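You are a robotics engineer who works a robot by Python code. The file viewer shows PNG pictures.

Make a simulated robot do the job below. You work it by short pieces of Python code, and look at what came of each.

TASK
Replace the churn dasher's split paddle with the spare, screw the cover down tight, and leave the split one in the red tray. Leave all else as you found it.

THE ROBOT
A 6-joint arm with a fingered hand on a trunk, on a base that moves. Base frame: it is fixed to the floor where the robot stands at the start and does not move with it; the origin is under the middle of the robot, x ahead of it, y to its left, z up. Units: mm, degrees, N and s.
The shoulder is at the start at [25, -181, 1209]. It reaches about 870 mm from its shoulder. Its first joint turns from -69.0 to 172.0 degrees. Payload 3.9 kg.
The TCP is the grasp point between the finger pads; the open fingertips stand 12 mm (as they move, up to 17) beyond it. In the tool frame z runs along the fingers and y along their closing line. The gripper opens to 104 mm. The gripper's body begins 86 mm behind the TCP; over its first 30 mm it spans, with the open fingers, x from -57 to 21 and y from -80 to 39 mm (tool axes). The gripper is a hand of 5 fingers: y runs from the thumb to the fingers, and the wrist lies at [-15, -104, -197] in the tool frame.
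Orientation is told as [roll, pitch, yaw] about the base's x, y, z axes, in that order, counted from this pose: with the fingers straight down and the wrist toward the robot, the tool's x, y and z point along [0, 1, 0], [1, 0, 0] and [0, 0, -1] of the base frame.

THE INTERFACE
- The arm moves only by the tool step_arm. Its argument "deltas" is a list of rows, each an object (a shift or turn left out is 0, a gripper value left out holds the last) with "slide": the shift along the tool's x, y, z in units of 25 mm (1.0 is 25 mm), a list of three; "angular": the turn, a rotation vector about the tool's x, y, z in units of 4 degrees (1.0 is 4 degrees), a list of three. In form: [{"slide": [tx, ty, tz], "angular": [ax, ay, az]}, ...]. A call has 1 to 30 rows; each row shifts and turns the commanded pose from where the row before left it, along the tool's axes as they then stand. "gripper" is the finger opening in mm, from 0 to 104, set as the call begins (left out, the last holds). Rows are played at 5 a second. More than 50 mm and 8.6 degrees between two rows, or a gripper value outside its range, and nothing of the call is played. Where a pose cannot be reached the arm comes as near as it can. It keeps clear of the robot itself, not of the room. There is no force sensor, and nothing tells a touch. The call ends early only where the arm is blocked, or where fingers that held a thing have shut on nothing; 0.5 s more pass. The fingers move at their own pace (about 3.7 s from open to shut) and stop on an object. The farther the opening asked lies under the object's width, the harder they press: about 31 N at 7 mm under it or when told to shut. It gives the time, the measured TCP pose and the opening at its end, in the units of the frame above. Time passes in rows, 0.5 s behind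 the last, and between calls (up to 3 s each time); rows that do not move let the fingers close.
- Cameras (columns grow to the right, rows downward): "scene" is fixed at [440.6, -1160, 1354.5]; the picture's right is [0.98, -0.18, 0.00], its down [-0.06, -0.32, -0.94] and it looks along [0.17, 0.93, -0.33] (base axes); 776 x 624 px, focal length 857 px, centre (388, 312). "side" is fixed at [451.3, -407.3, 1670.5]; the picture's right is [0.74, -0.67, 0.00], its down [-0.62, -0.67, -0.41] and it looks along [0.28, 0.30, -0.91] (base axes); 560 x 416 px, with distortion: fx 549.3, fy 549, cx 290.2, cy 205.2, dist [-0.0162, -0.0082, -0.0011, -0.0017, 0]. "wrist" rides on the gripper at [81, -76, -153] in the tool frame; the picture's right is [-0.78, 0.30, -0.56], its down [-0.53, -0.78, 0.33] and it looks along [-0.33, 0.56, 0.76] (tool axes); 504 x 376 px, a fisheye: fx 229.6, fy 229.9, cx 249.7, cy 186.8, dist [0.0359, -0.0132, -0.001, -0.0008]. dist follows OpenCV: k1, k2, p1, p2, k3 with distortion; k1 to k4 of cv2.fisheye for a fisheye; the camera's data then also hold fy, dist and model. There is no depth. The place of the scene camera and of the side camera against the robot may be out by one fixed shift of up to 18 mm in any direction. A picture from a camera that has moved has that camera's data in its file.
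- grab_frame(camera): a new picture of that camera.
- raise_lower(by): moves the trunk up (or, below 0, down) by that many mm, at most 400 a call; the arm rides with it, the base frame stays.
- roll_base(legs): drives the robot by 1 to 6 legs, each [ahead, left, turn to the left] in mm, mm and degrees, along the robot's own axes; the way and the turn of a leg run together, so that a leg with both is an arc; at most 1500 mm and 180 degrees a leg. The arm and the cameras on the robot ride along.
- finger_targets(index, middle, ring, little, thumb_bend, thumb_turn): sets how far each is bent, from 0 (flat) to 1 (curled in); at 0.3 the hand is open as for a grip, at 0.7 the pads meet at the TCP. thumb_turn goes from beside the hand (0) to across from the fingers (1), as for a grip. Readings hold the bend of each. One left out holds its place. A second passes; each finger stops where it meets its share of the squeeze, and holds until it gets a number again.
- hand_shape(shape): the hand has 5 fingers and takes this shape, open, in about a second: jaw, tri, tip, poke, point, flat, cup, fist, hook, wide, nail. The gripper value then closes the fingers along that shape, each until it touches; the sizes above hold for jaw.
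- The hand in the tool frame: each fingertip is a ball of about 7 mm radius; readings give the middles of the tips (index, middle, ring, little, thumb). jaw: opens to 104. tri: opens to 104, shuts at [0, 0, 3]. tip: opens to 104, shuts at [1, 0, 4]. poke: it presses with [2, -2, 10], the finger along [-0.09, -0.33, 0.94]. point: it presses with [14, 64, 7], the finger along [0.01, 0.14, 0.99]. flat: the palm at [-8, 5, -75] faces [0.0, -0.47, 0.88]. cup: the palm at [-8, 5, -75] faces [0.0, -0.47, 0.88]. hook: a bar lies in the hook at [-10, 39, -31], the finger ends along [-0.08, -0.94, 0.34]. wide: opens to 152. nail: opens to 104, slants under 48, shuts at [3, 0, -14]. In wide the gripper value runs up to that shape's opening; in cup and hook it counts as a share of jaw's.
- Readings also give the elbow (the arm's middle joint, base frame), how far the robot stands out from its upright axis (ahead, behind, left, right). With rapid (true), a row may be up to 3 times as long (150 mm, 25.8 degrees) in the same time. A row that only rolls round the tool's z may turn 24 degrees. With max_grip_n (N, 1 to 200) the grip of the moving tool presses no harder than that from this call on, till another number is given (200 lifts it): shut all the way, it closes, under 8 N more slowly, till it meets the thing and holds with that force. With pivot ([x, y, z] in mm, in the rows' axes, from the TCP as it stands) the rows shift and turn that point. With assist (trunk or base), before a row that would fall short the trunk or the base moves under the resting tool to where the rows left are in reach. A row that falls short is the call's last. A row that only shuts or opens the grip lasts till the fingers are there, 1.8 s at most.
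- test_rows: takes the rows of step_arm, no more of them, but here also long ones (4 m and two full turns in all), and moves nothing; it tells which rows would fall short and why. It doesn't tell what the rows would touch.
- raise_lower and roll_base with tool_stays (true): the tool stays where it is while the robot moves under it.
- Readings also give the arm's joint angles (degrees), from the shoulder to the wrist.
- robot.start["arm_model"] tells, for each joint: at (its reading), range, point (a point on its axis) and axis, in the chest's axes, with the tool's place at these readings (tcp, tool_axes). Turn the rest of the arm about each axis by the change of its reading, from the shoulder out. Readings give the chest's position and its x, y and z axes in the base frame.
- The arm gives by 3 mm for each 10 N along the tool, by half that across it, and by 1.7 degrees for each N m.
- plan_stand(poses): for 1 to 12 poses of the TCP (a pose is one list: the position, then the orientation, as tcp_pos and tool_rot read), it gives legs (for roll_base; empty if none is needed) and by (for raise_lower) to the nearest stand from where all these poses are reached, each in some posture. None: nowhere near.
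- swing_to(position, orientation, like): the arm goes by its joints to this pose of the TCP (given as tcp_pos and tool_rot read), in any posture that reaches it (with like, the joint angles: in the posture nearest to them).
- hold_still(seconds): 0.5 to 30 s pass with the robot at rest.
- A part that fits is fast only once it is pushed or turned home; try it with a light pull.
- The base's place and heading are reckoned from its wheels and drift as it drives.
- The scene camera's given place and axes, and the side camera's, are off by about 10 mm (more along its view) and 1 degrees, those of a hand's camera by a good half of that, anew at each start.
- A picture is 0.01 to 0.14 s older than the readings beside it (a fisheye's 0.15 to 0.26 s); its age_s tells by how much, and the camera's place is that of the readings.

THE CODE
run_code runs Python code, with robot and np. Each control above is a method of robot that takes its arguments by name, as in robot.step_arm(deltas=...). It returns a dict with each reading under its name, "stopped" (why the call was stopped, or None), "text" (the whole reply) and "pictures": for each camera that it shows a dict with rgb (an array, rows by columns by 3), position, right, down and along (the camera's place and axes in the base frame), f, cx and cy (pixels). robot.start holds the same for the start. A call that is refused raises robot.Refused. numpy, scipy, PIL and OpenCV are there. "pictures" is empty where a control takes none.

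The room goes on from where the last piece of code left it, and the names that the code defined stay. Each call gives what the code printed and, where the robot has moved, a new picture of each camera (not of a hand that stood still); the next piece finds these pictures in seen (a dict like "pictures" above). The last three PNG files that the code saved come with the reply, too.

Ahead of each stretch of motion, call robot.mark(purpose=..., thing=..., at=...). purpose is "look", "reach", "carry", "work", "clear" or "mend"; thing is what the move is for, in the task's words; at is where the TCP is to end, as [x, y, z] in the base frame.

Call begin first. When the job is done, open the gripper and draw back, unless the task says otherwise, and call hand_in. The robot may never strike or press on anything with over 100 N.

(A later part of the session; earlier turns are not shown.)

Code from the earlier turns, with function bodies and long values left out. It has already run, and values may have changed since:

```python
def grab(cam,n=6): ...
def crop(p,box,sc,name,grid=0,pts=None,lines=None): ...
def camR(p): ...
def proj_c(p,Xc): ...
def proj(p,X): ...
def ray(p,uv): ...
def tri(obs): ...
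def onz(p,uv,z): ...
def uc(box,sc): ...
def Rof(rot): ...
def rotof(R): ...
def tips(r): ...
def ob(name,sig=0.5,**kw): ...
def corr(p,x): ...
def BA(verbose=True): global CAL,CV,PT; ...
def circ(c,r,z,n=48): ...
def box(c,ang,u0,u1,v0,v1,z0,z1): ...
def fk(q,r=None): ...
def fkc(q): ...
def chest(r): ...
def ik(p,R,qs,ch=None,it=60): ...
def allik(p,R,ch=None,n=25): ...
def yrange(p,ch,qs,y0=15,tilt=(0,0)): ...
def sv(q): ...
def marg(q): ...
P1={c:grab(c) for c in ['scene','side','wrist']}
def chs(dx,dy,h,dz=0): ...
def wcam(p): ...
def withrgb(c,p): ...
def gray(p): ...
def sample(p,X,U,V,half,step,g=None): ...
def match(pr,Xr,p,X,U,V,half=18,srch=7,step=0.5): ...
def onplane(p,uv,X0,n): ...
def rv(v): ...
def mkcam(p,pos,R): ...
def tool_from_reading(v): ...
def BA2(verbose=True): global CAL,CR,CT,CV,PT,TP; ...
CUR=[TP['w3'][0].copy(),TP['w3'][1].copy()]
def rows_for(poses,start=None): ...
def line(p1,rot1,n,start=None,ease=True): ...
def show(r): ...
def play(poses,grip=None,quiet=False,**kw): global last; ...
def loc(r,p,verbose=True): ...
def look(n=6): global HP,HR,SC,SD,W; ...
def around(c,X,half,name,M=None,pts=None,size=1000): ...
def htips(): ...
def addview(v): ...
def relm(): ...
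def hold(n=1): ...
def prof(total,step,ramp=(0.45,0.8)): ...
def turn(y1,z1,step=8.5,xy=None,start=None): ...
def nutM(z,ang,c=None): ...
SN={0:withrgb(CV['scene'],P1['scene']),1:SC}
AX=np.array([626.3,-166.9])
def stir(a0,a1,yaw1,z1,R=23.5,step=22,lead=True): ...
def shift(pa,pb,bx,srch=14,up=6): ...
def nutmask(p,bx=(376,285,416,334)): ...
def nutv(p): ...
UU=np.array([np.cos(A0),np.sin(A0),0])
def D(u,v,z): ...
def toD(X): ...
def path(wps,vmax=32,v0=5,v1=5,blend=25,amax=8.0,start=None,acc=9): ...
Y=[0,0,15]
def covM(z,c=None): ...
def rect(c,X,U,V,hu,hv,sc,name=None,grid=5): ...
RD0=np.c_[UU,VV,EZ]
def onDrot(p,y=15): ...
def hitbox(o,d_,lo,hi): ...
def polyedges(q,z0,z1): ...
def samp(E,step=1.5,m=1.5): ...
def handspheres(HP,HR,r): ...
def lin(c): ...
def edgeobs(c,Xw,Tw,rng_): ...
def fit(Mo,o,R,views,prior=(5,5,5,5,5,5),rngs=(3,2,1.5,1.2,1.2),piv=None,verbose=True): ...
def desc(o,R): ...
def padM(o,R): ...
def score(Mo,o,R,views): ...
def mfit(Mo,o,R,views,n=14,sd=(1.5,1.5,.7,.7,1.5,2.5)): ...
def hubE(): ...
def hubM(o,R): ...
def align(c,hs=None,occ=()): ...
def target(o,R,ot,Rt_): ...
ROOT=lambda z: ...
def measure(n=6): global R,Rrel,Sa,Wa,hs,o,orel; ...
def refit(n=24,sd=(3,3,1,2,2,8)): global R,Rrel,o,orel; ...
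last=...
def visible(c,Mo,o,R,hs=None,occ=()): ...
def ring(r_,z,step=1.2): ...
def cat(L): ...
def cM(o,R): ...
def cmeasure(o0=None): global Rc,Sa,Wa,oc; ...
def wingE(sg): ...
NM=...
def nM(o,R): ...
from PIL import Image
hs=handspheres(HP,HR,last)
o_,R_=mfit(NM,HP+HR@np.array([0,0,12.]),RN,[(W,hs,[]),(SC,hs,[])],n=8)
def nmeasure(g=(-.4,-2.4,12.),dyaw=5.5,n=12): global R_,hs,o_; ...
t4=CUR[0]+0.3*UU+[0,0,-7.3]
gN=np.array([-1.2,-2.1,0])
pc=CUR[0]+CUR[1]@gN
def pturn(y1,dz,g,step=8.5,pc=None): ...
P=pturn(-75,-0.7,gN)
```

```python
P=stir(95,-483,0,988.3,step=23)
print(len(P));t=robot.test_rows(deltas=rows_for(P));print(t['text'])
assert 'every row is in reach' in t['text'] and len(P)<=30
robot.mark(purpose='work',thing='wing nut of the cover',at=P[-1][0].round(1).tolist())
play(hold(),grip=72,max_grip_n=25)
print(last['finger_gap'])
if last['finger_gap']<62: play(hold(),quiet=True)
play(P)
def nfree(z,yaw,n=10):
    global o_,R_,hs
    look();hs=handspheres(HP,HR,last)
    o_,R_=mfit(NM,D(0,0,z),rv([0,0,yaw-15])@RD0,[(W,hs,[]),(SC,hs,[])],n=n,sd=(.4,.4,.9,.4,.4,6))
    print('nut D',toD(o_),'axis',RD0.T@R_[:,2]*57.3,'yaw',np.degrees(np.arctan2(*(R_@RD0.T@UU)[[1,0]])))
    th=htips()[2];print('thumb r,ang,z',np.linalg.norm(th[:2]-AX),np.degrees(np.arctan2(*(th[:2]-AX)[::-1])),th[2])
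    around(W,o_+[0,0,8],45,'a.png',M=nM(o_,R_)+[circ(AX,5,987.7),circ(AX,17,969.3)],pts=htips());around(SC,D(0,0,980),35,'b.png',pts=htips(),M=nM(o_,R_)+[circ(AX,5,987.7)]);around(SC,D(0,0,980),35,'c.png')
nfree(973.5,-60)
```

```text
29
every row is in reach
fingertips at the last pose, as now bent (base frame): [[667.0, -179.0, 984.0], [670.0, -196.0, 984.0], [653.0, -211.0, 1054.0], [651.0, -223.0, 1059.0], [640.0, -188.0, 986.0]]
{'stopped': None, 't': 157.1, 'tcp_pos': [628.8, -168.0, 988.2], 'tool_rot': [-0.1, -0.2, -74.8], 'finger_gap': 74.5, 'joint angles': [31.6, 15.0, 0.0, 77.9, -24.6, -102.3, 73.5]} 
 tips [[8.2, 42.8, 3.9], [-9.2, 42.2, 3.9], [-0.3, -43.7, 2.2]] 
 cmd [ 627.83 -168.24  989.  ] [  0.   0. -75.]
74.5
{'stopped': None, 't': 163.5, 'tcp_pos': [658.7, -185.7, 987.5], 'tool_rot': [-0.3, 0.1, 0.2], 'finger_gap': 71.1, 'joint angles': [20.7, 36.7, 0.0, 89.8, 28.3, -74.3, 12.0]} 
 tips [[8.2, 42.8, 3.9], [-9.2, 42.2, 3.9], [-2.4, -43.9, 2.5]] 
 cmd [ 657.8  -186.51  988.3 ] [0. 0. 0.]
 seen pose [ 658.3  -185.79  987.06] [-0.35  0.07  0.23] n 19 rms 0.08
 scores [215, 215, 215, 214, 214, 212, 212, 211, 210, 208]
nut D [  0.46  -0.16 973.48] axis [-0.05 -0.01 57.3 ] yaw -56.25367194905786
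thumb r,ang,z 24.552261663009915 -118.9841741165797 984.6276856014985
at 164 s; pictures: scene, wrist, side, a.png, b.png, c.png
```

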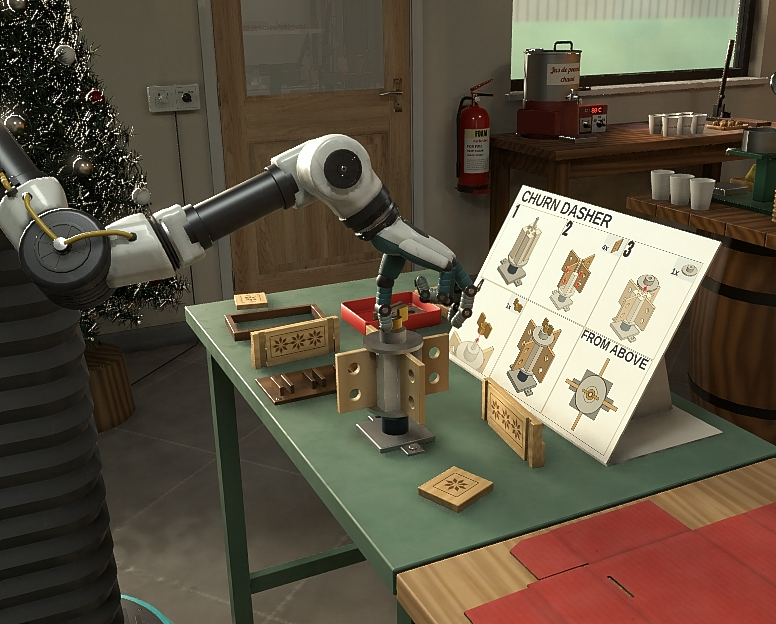

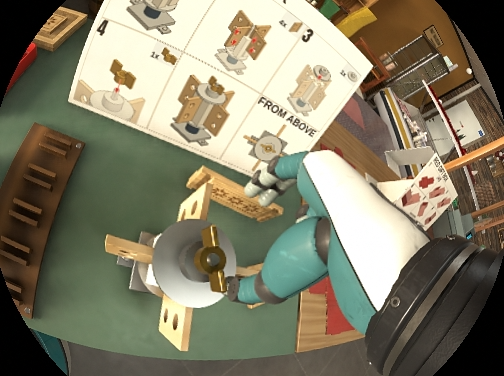

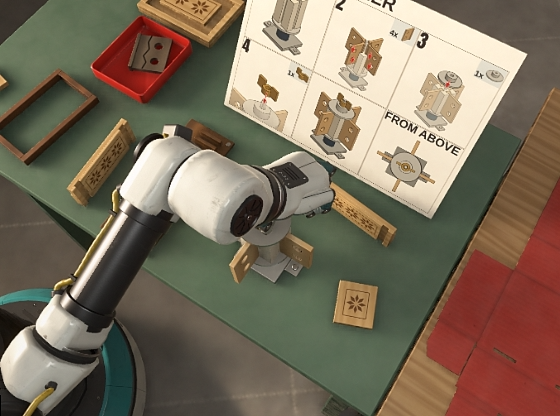

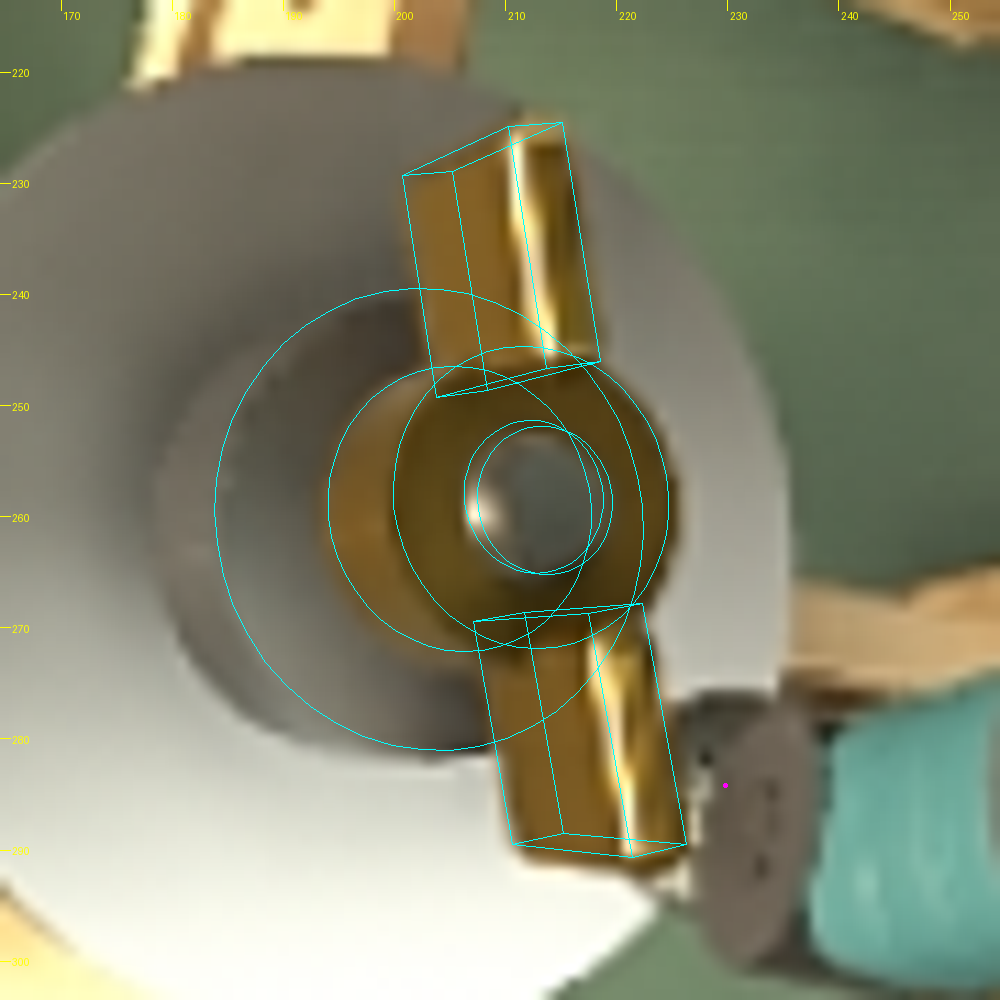

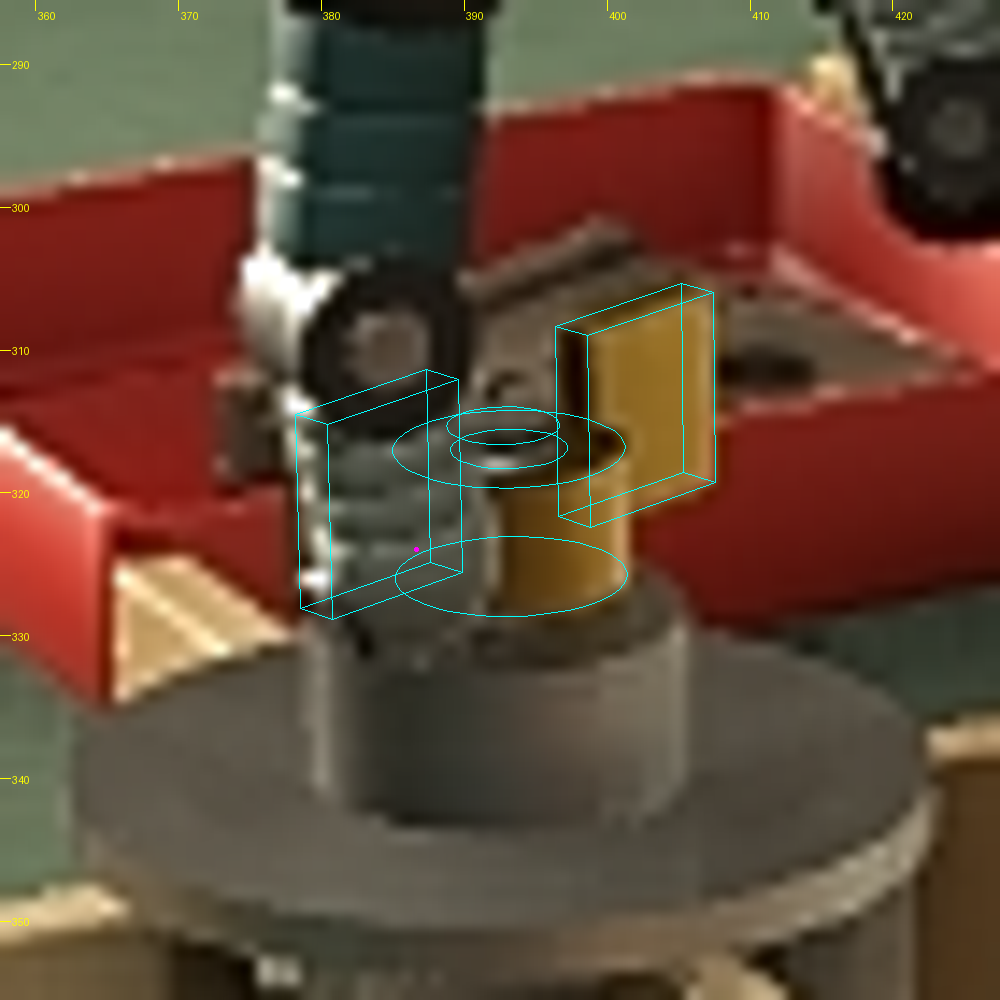

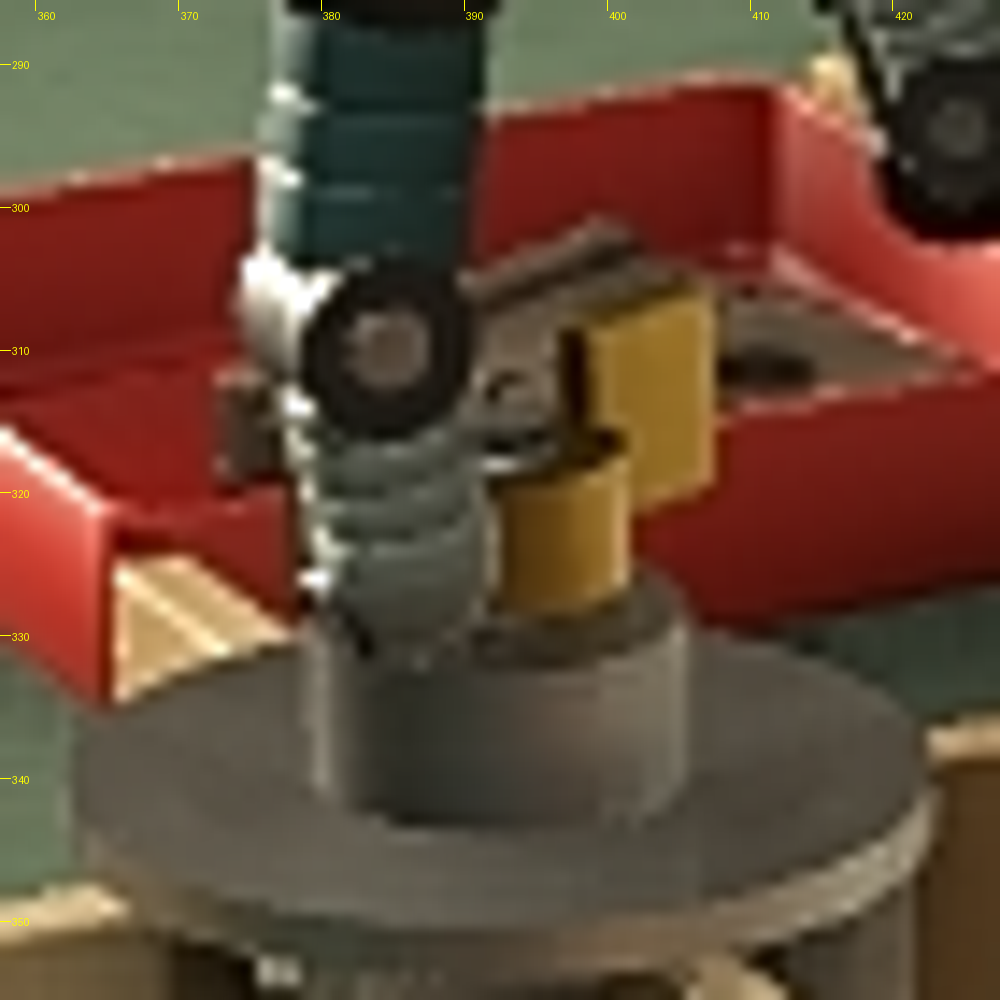

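```python
P=stir(-483,-1133,35,985.8,step=24,lead=False)
print(len(P));t=robot.test_rows(deltas=rows_for(P));print(t['text'])
assert 'every row is in reach' in t['text'] and len(P)<=30
robot.mark(purpose='work',thing='wing nut of the cover',at=P[-1][0].round(1).tolist())
play(P)
nfree(970.8,14)
print(type(SN),type(SN[0]),type(P1))
```

```text
28
every row is in reach
fingertips at the last pose, as now bent (base frame): [[706.0, -129.0, 981.0], [716.0, -143.0, 981.0], [684.0, -184.0, 1041.0], [689.0, -195.0, 1047.0], [640.0, -188.0, 982.0]]
{'stopped': None, 't': 169.8, 'tcp_pos': [675.5, -159.2, 983.4], 'tool_rot': [0.0, 0.0, 35.1], 'finger_gap': 75.0, 'joint angles': [31.2, 37.0, 0.0, 76.6, 51.4, -77.7, -29.5]} 
 tips [[8.2, 42.8, 3.9], [-9.2, 42.2, 3.9], [-1.3, -43.2, 3.6]] 
 cmd [ 676.67 -160.18  985.8 ] [ 0.  0. 35.]
 seen pose [ 675.65 -159.11  983.98] [ 0.04  0.07 35.18] n 21 rms 0.17
 scores [191, 187, 187, 186, 181, 181, 179, 179, 179, 178]
nut D [ -0.8    0.08 971.42] axis [ 0.98 -2.11 57.25] yaw 9.417306620504638
thumb r,ang,z 23.413901941186523 -50.858472271701785 980.4372700787923
<class 'dict'> <class 'dict'> <class 'dict'>
at 170 s; pictures: scene, wrist, side, a.png, b.png, c.png
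```

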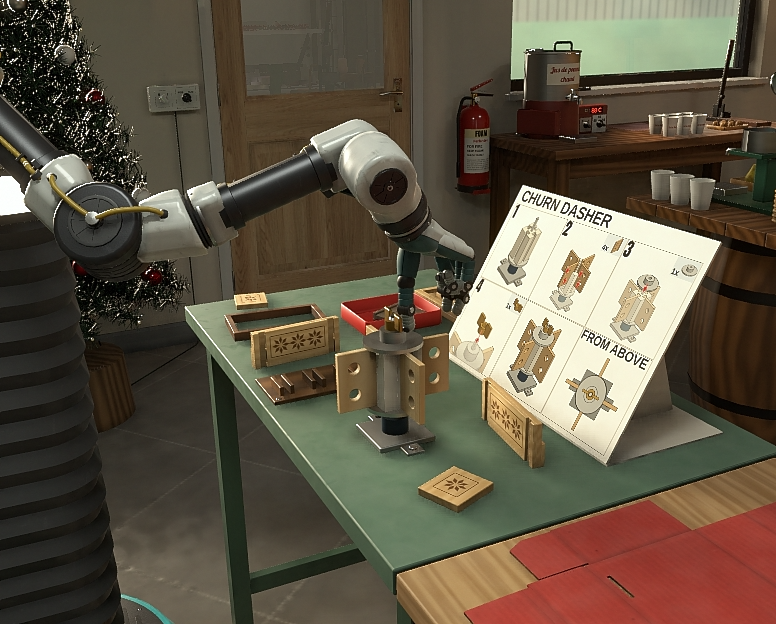

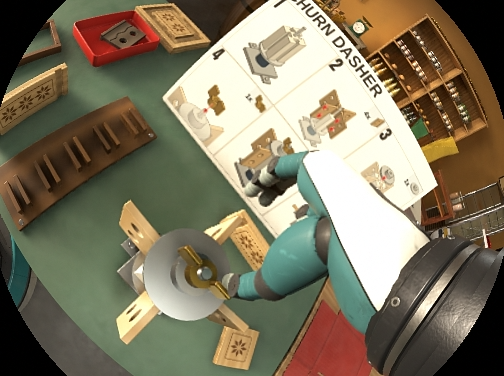

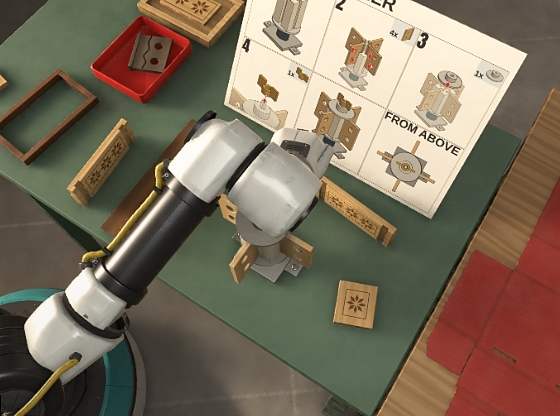

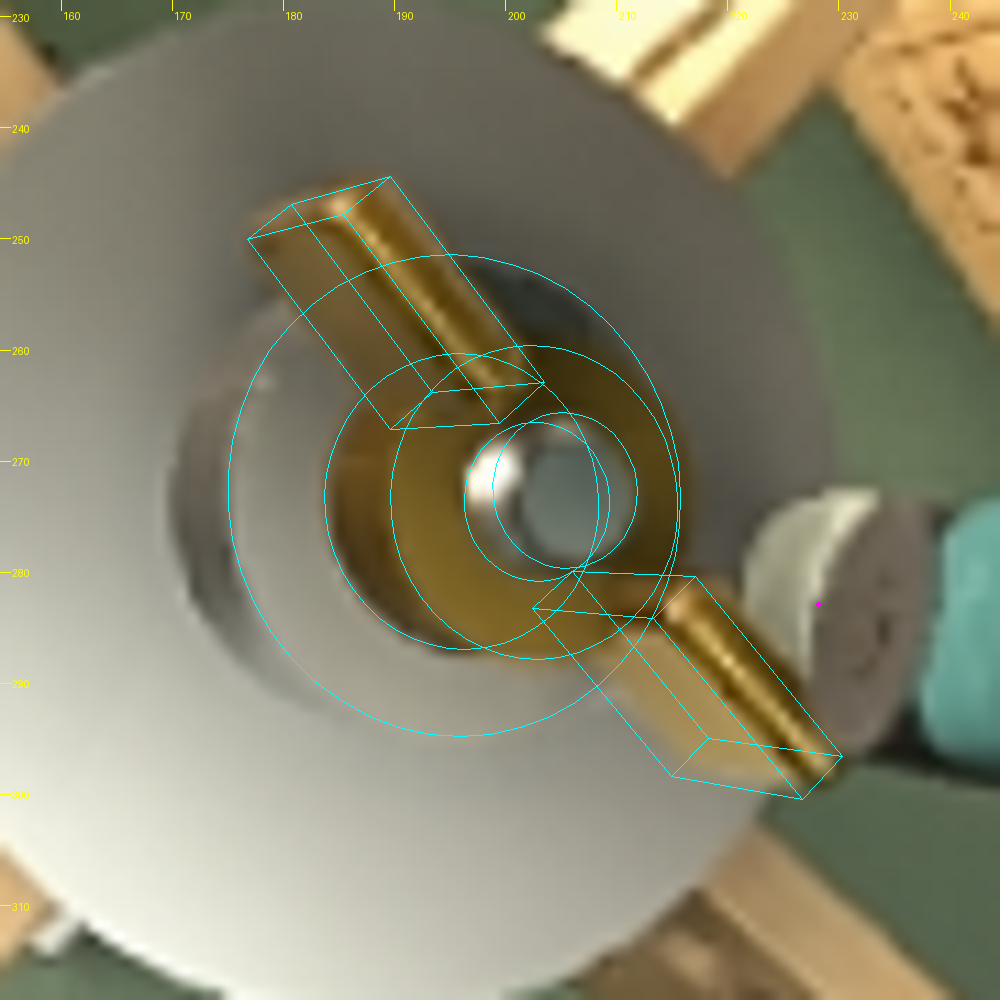

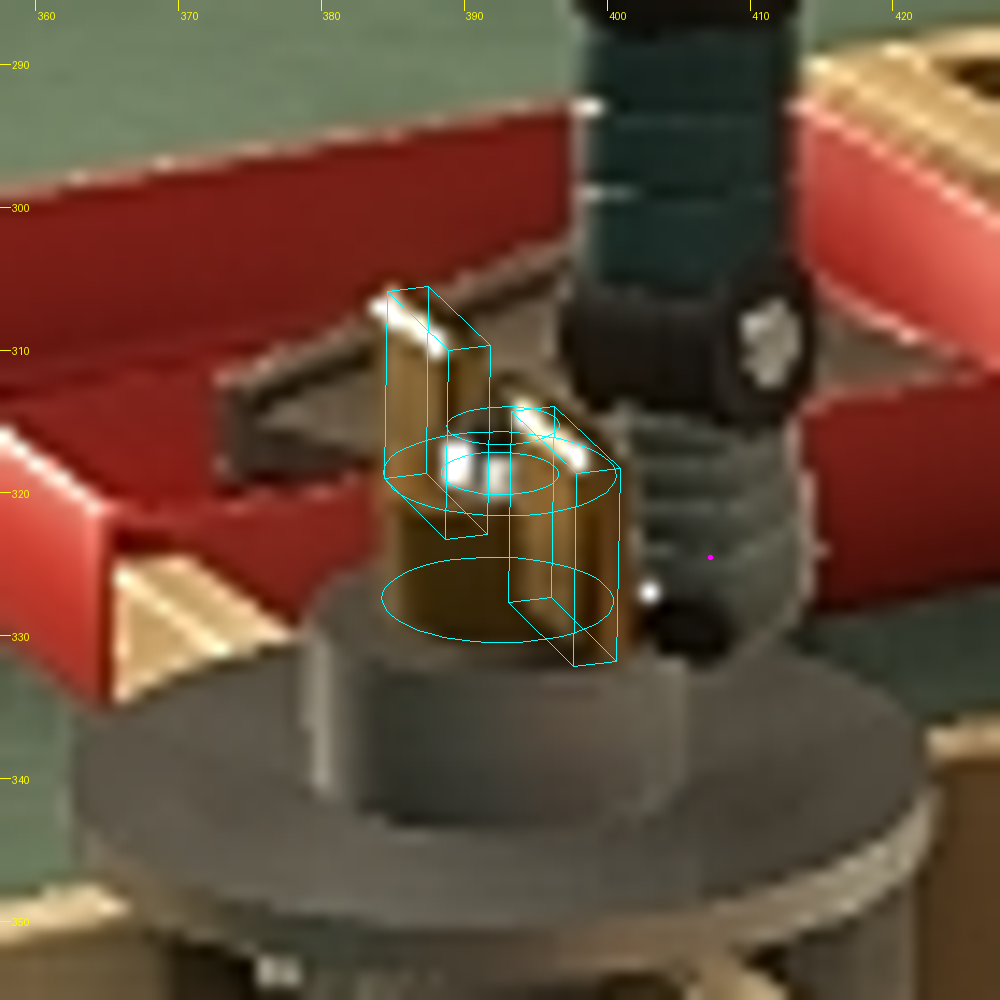

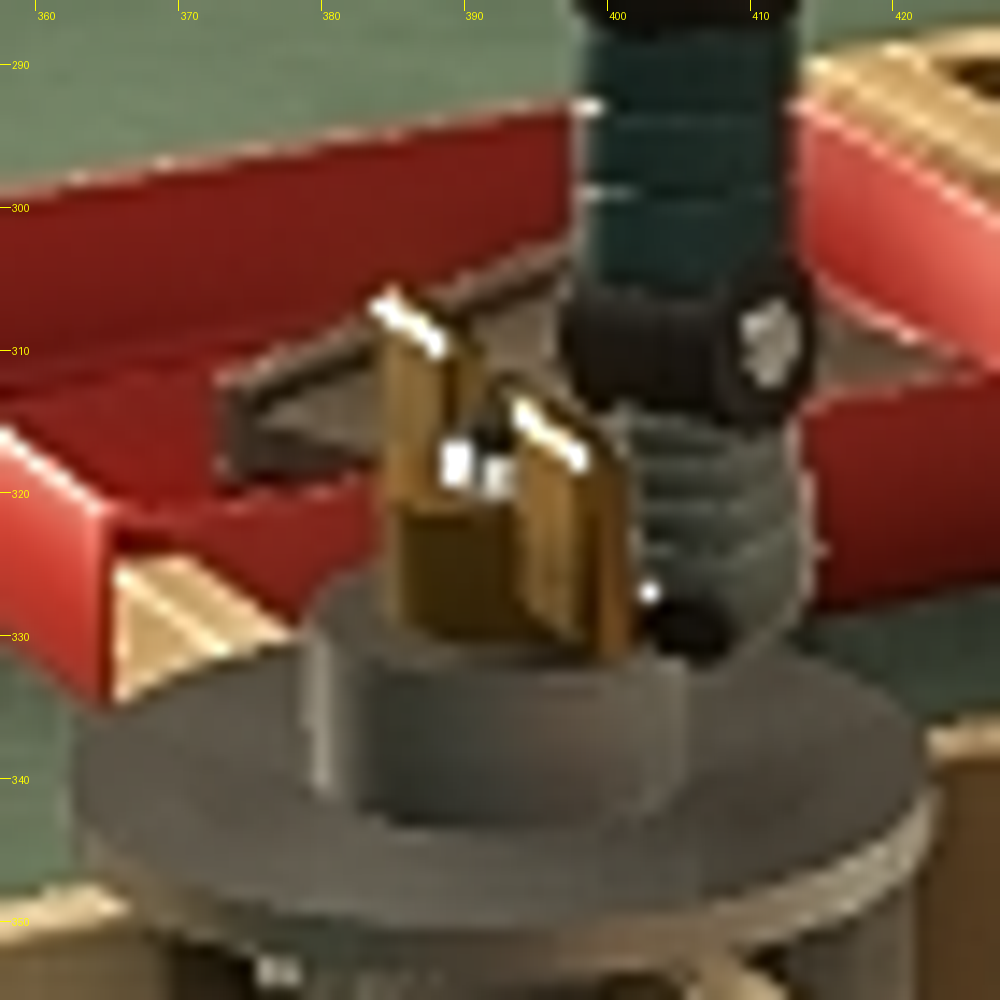

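```python
print(SN.keys(),SN[0].keys(),P1.keys())
def getsc(d):
    if 'rgb' in d: return d['rgb']
    x=d['scene'];return x['rgb'] if isinstance(x,dict) else x
ims=[getsc(P1),getsc(SN[0]),SC['rgb']]
def strip(ims,name,bx=(374,298,412,346),sc=12):
    from PIL import ImageDraw
    o=Image.new('RGB',((bx[2]-bx[0])*sc*len(ims),(bx[3]-bx[1])*sc))
    for i,m in enumerate(ims):
        g=(255*(np.asarray(m,float)/255)**.7).astype(np.uint8)
        o.paste(Image.fromarray(g).crop(bx).resize(((bx[2]-bx[0])*sc,(bx[3]-bx[1])*sc),Image.BICUBIC),(i*(bx[2]-bx[0])*sc,0))
    d=ImageDraw.Draw(o)
    for y in range(300,346,10): d.line([(0,(y-bx[1])*sc),(o.size[0],(y-bx[1])*sc)],fill=(0,255,255))
    o.save(name)
strip(ims,'a.png')
for m in ims: print(np.asarray(m,float)[318:335,388:392].mean(1).round(0)[:,[0,2]].T)
SCa=SC
```

```text
dict_keys([0, 1, 2, 3, 4, 5, 6, 7]) dict_keys(['position', 'right', 'down', 'along', 'f', 'cx', 'cy', 'age_s', 'rgb']) dict_keys(['scene', 'side', 'wrist'])
[[186. 180. 189.  88.  85.  62.  62.  60.  58.  55.  52.  50.  42.  74.  90.  62.  60.]
 [172. 158. 167.  39.  30.   9.  12.  12.  11.   9.   8.   8.   4.  43.  66.  44.  46.]]
[[186. 180. 189.  88.  85.  62.  62.  60.  58.  55.  52.  50.  42.  74.  90.  62.  60.]
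 [172. 158. 167.  39.  30.   9.  12.  12.  11.   9.   8.   8.   4.  43.  66.  44.  46.]]
[[175. 171. 116. 103.  59.  58.  58.  56.  56.  54.  53.  50.  46.  78.  74.  66.  63.]
 [158. 144.  64.  42.   4.   8.  10.  10.   9.   7.   7.   7.  10.  50.  52.  50.  50.]]
at 170 s; pictures: a.png
```

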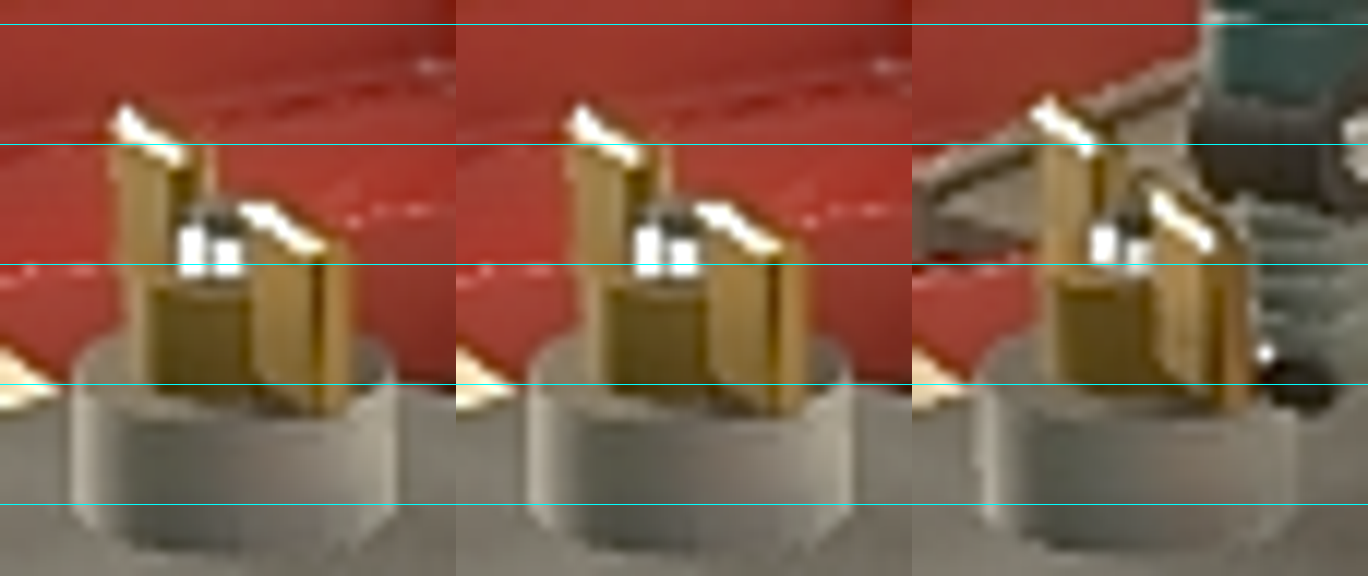

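```python
a=-1133-150
P=stir(-1133,a,50,984.8,step=22,lead=False)
t=robot.test_rows(deltas=rows_for(P));print(t['text']);assert 'every row is in reach' in t['text']
robot.mark(purpose='work',thing='wing nut of the cover',at=P[-1][0].round(1).tolist())
play(P,max_grip_n=14)
def thumb_state(a):
    th=np.array(last['fingertips'][4]);x=np.array(last['tcp_pos'])+Rof(last['tool_rot'])@th
    ang=np.degrees(np.arctan2(*(x[:2]-AX)[::-1]));lag=(ang-a+180)%360-180
    print('a',a,'thumb',th,'r',np.linalg.norm(x[:2]-AX).round(1),'lag',lag.round(1));return lag
thumb_state(a)
nfree(970.2,40)
```

```text
every row is in reach
fingertips at the last pose, as now bent (base frame): [[654.0, -86.0, 980.0], [667.0, -97.0, 980.0], [647.0, -145.0, 1040.0], [654.0, -154.0, 1046.0], [606.0, -159.0, 980.0]]
{'stopped': None, 't': 171.9, 'tcp_pos': [631.7, -123.6, 984.5], 'tool_rot': [-0.1, 0.2, 50.1], 'finger_gap': 72.2, 'joint angles': [24.9, 38.9, 0.0, 87.1, 60.1, -82.9, -36.2]} 
 tips [[8.2, 42.8, 3.9], [-9.2, 42.2, 3.9], [1.0, -44.4, 3.5]] 
 cmd [ 633.07 -123.72  984.8 ] [ 0.  0. 50.]
a -1283 thumb [  1.  -44.4   3.5] r 25.8 lag 0.5
 seen pose [ 631.8  -123.7   983.81] [-0.08  0.41 50.24] n 19 rms 0.18
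 scores [117, 116, 114, 114, 111, 110, 108, 105, 101, 97]
nut D [  1.02   1.03 970.21] axis [ 0.27 -2.92 57.22] yaw 48.163049631380844
thumb r,ang,z 25.582663504509448 157.74312211661712 980.627634333232
at 172 s; pictures: scene, wrist, side, a.png, b.png, c.png
```

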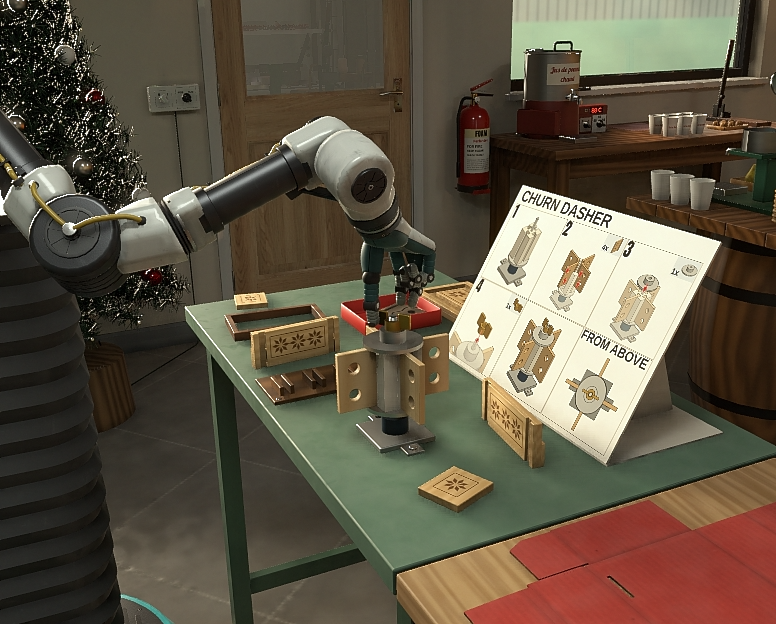

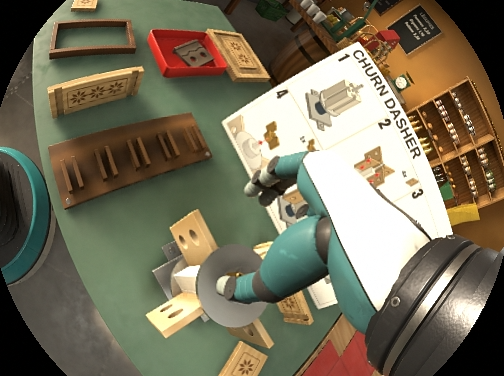

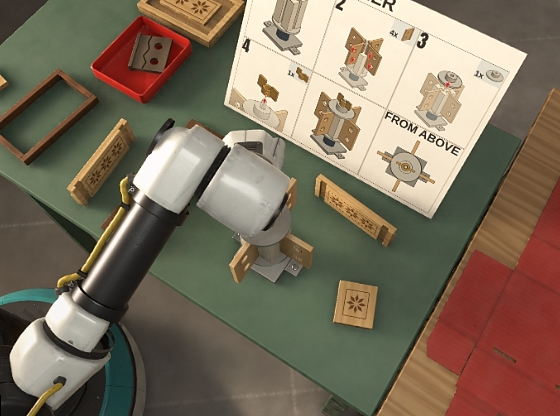

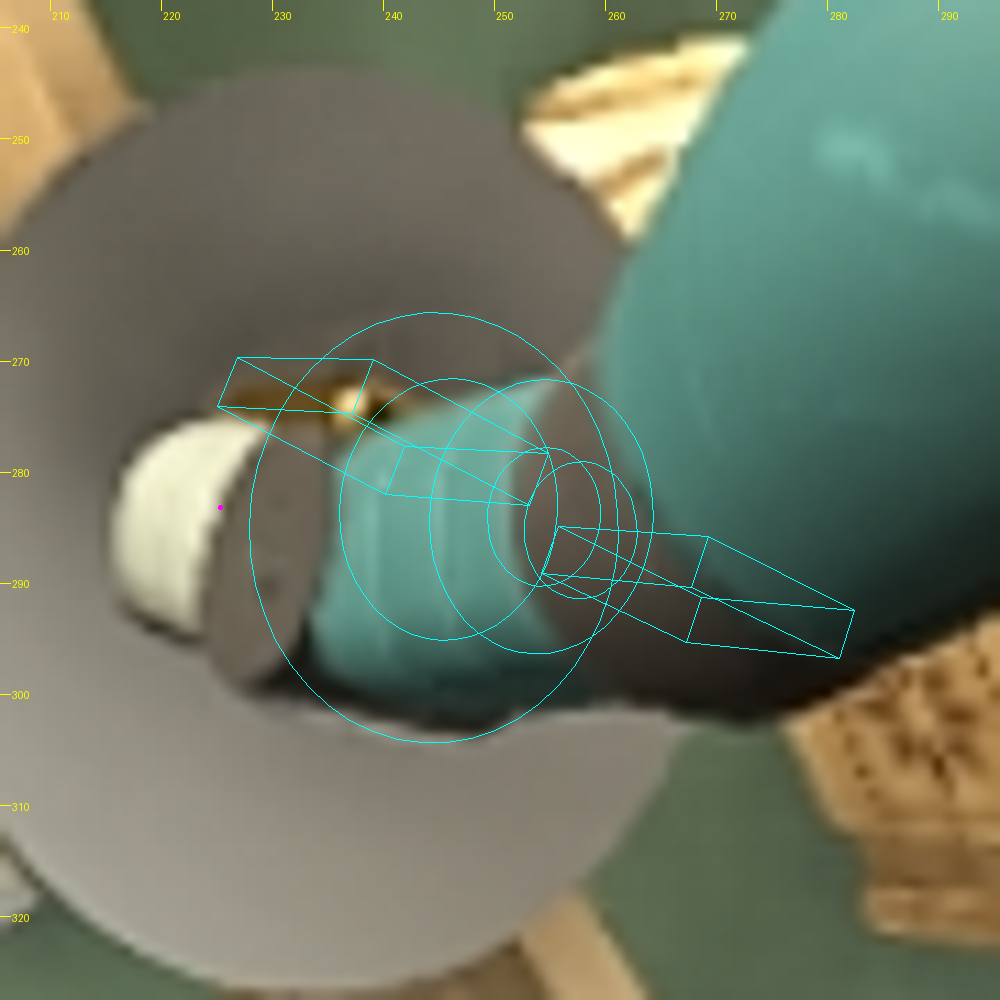

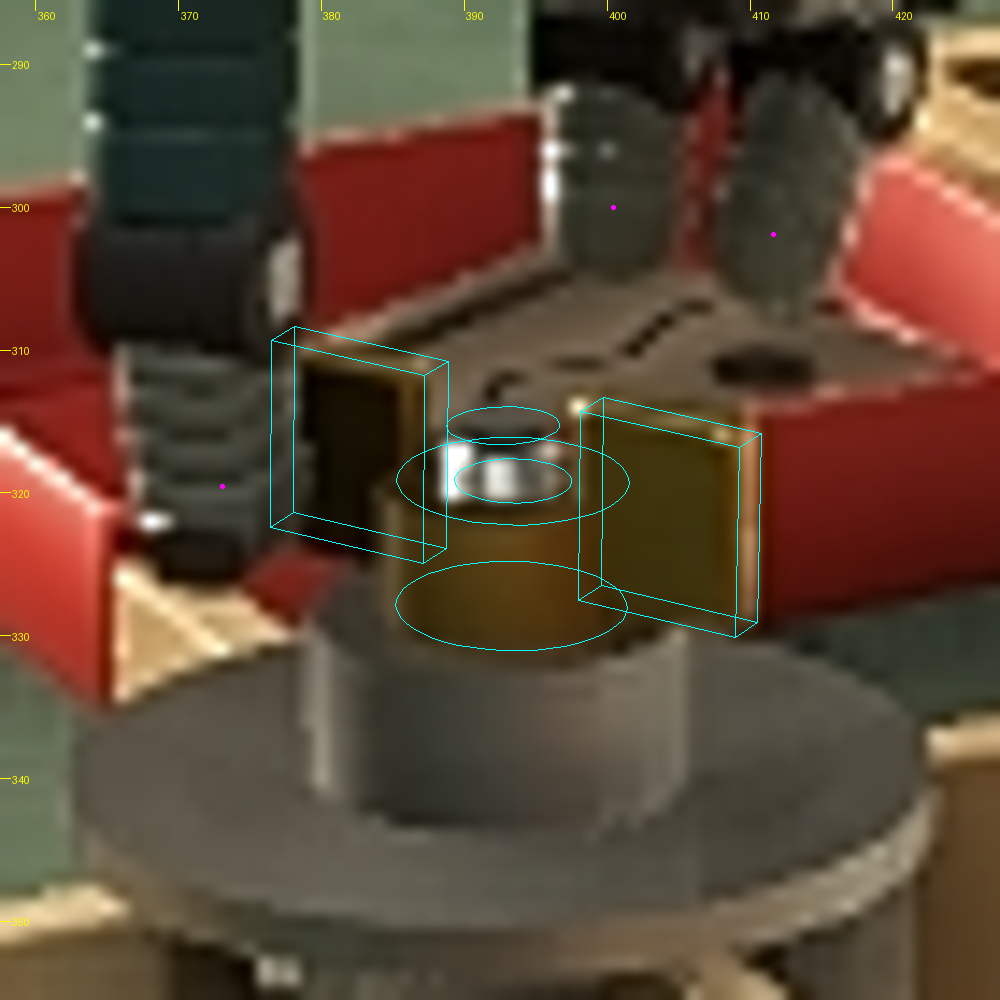

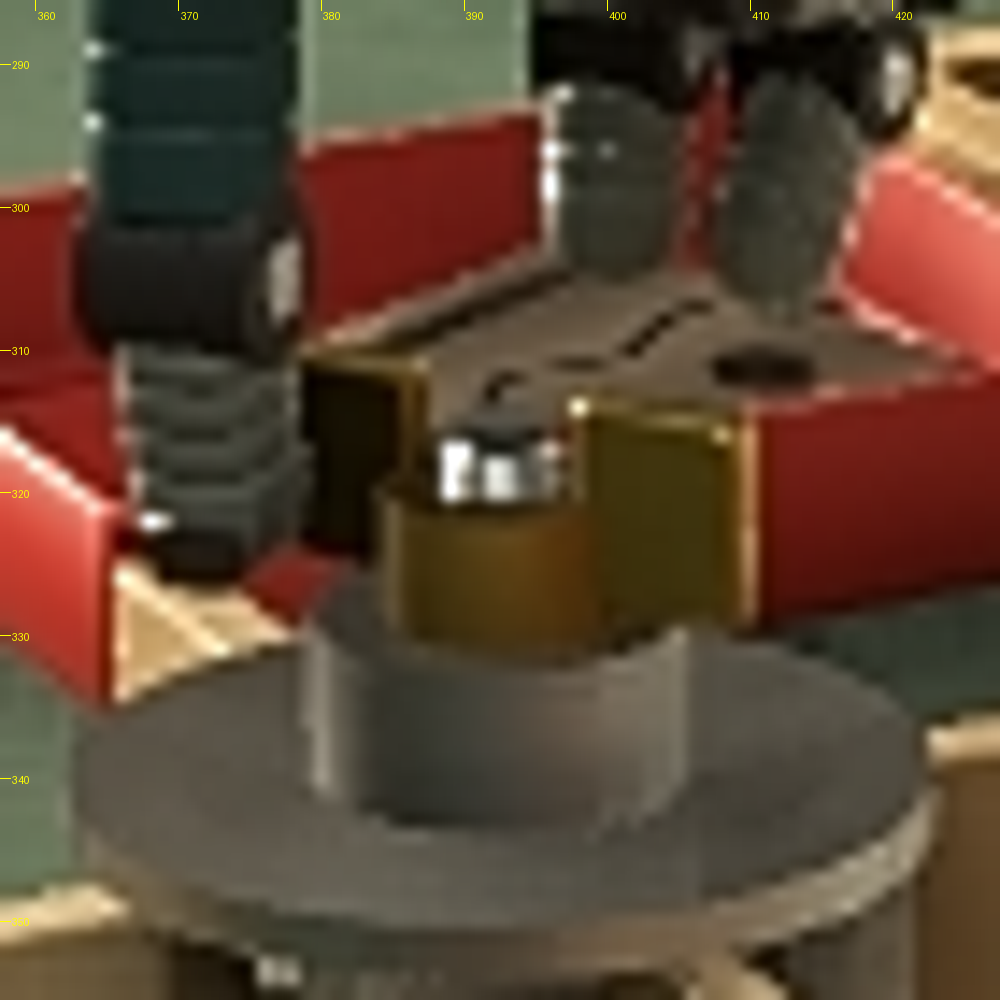

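```python
yw=50
robot.mark(purpose='work',thing='wing nut of the cover',at=[665.0,-170.0,984.5])
for i in range(5):
    P=stir(a,a-28,yw-23,984.6,R=22,step=12,lead=False)
    assert len(P)>=3
    t=robot.test_rows(deltas=rows_for(P));assert 'every row is in reach' in t['text']
    play(P,quiet=True);a-=28;yw-=23
    lag=thumb_state(a)
    if lag>7 or last['fingertips'][4][1]<-46.5: break
nfree(969.8,(a-26-90+90)%180-90)
```

```text
a -1311 thumb [ -0.5 -44.7   2.7] r 23.1 lag 4.4
a -1339 thumb [ -1.  -46.8   2.4] r 22.0 lag 11.5
 seen pose [ 663.8  -140.91  984.58] [-0.06  0.16  4.19] n 22 rms 0.11
 scores [149, 134, 132, 124, 122, 122, 112, 106, 106, 103]
nut D [  0.11  -1.77 970.92] axis [-4.88  5.02 56.87] yaw -8.386842976233313
thumb r,ang,z 23.41891389394748 112.8842834987636 982.3106683651181
at 174 s; pictures: scene, wrist, side, a.png, b.png, c.png
```

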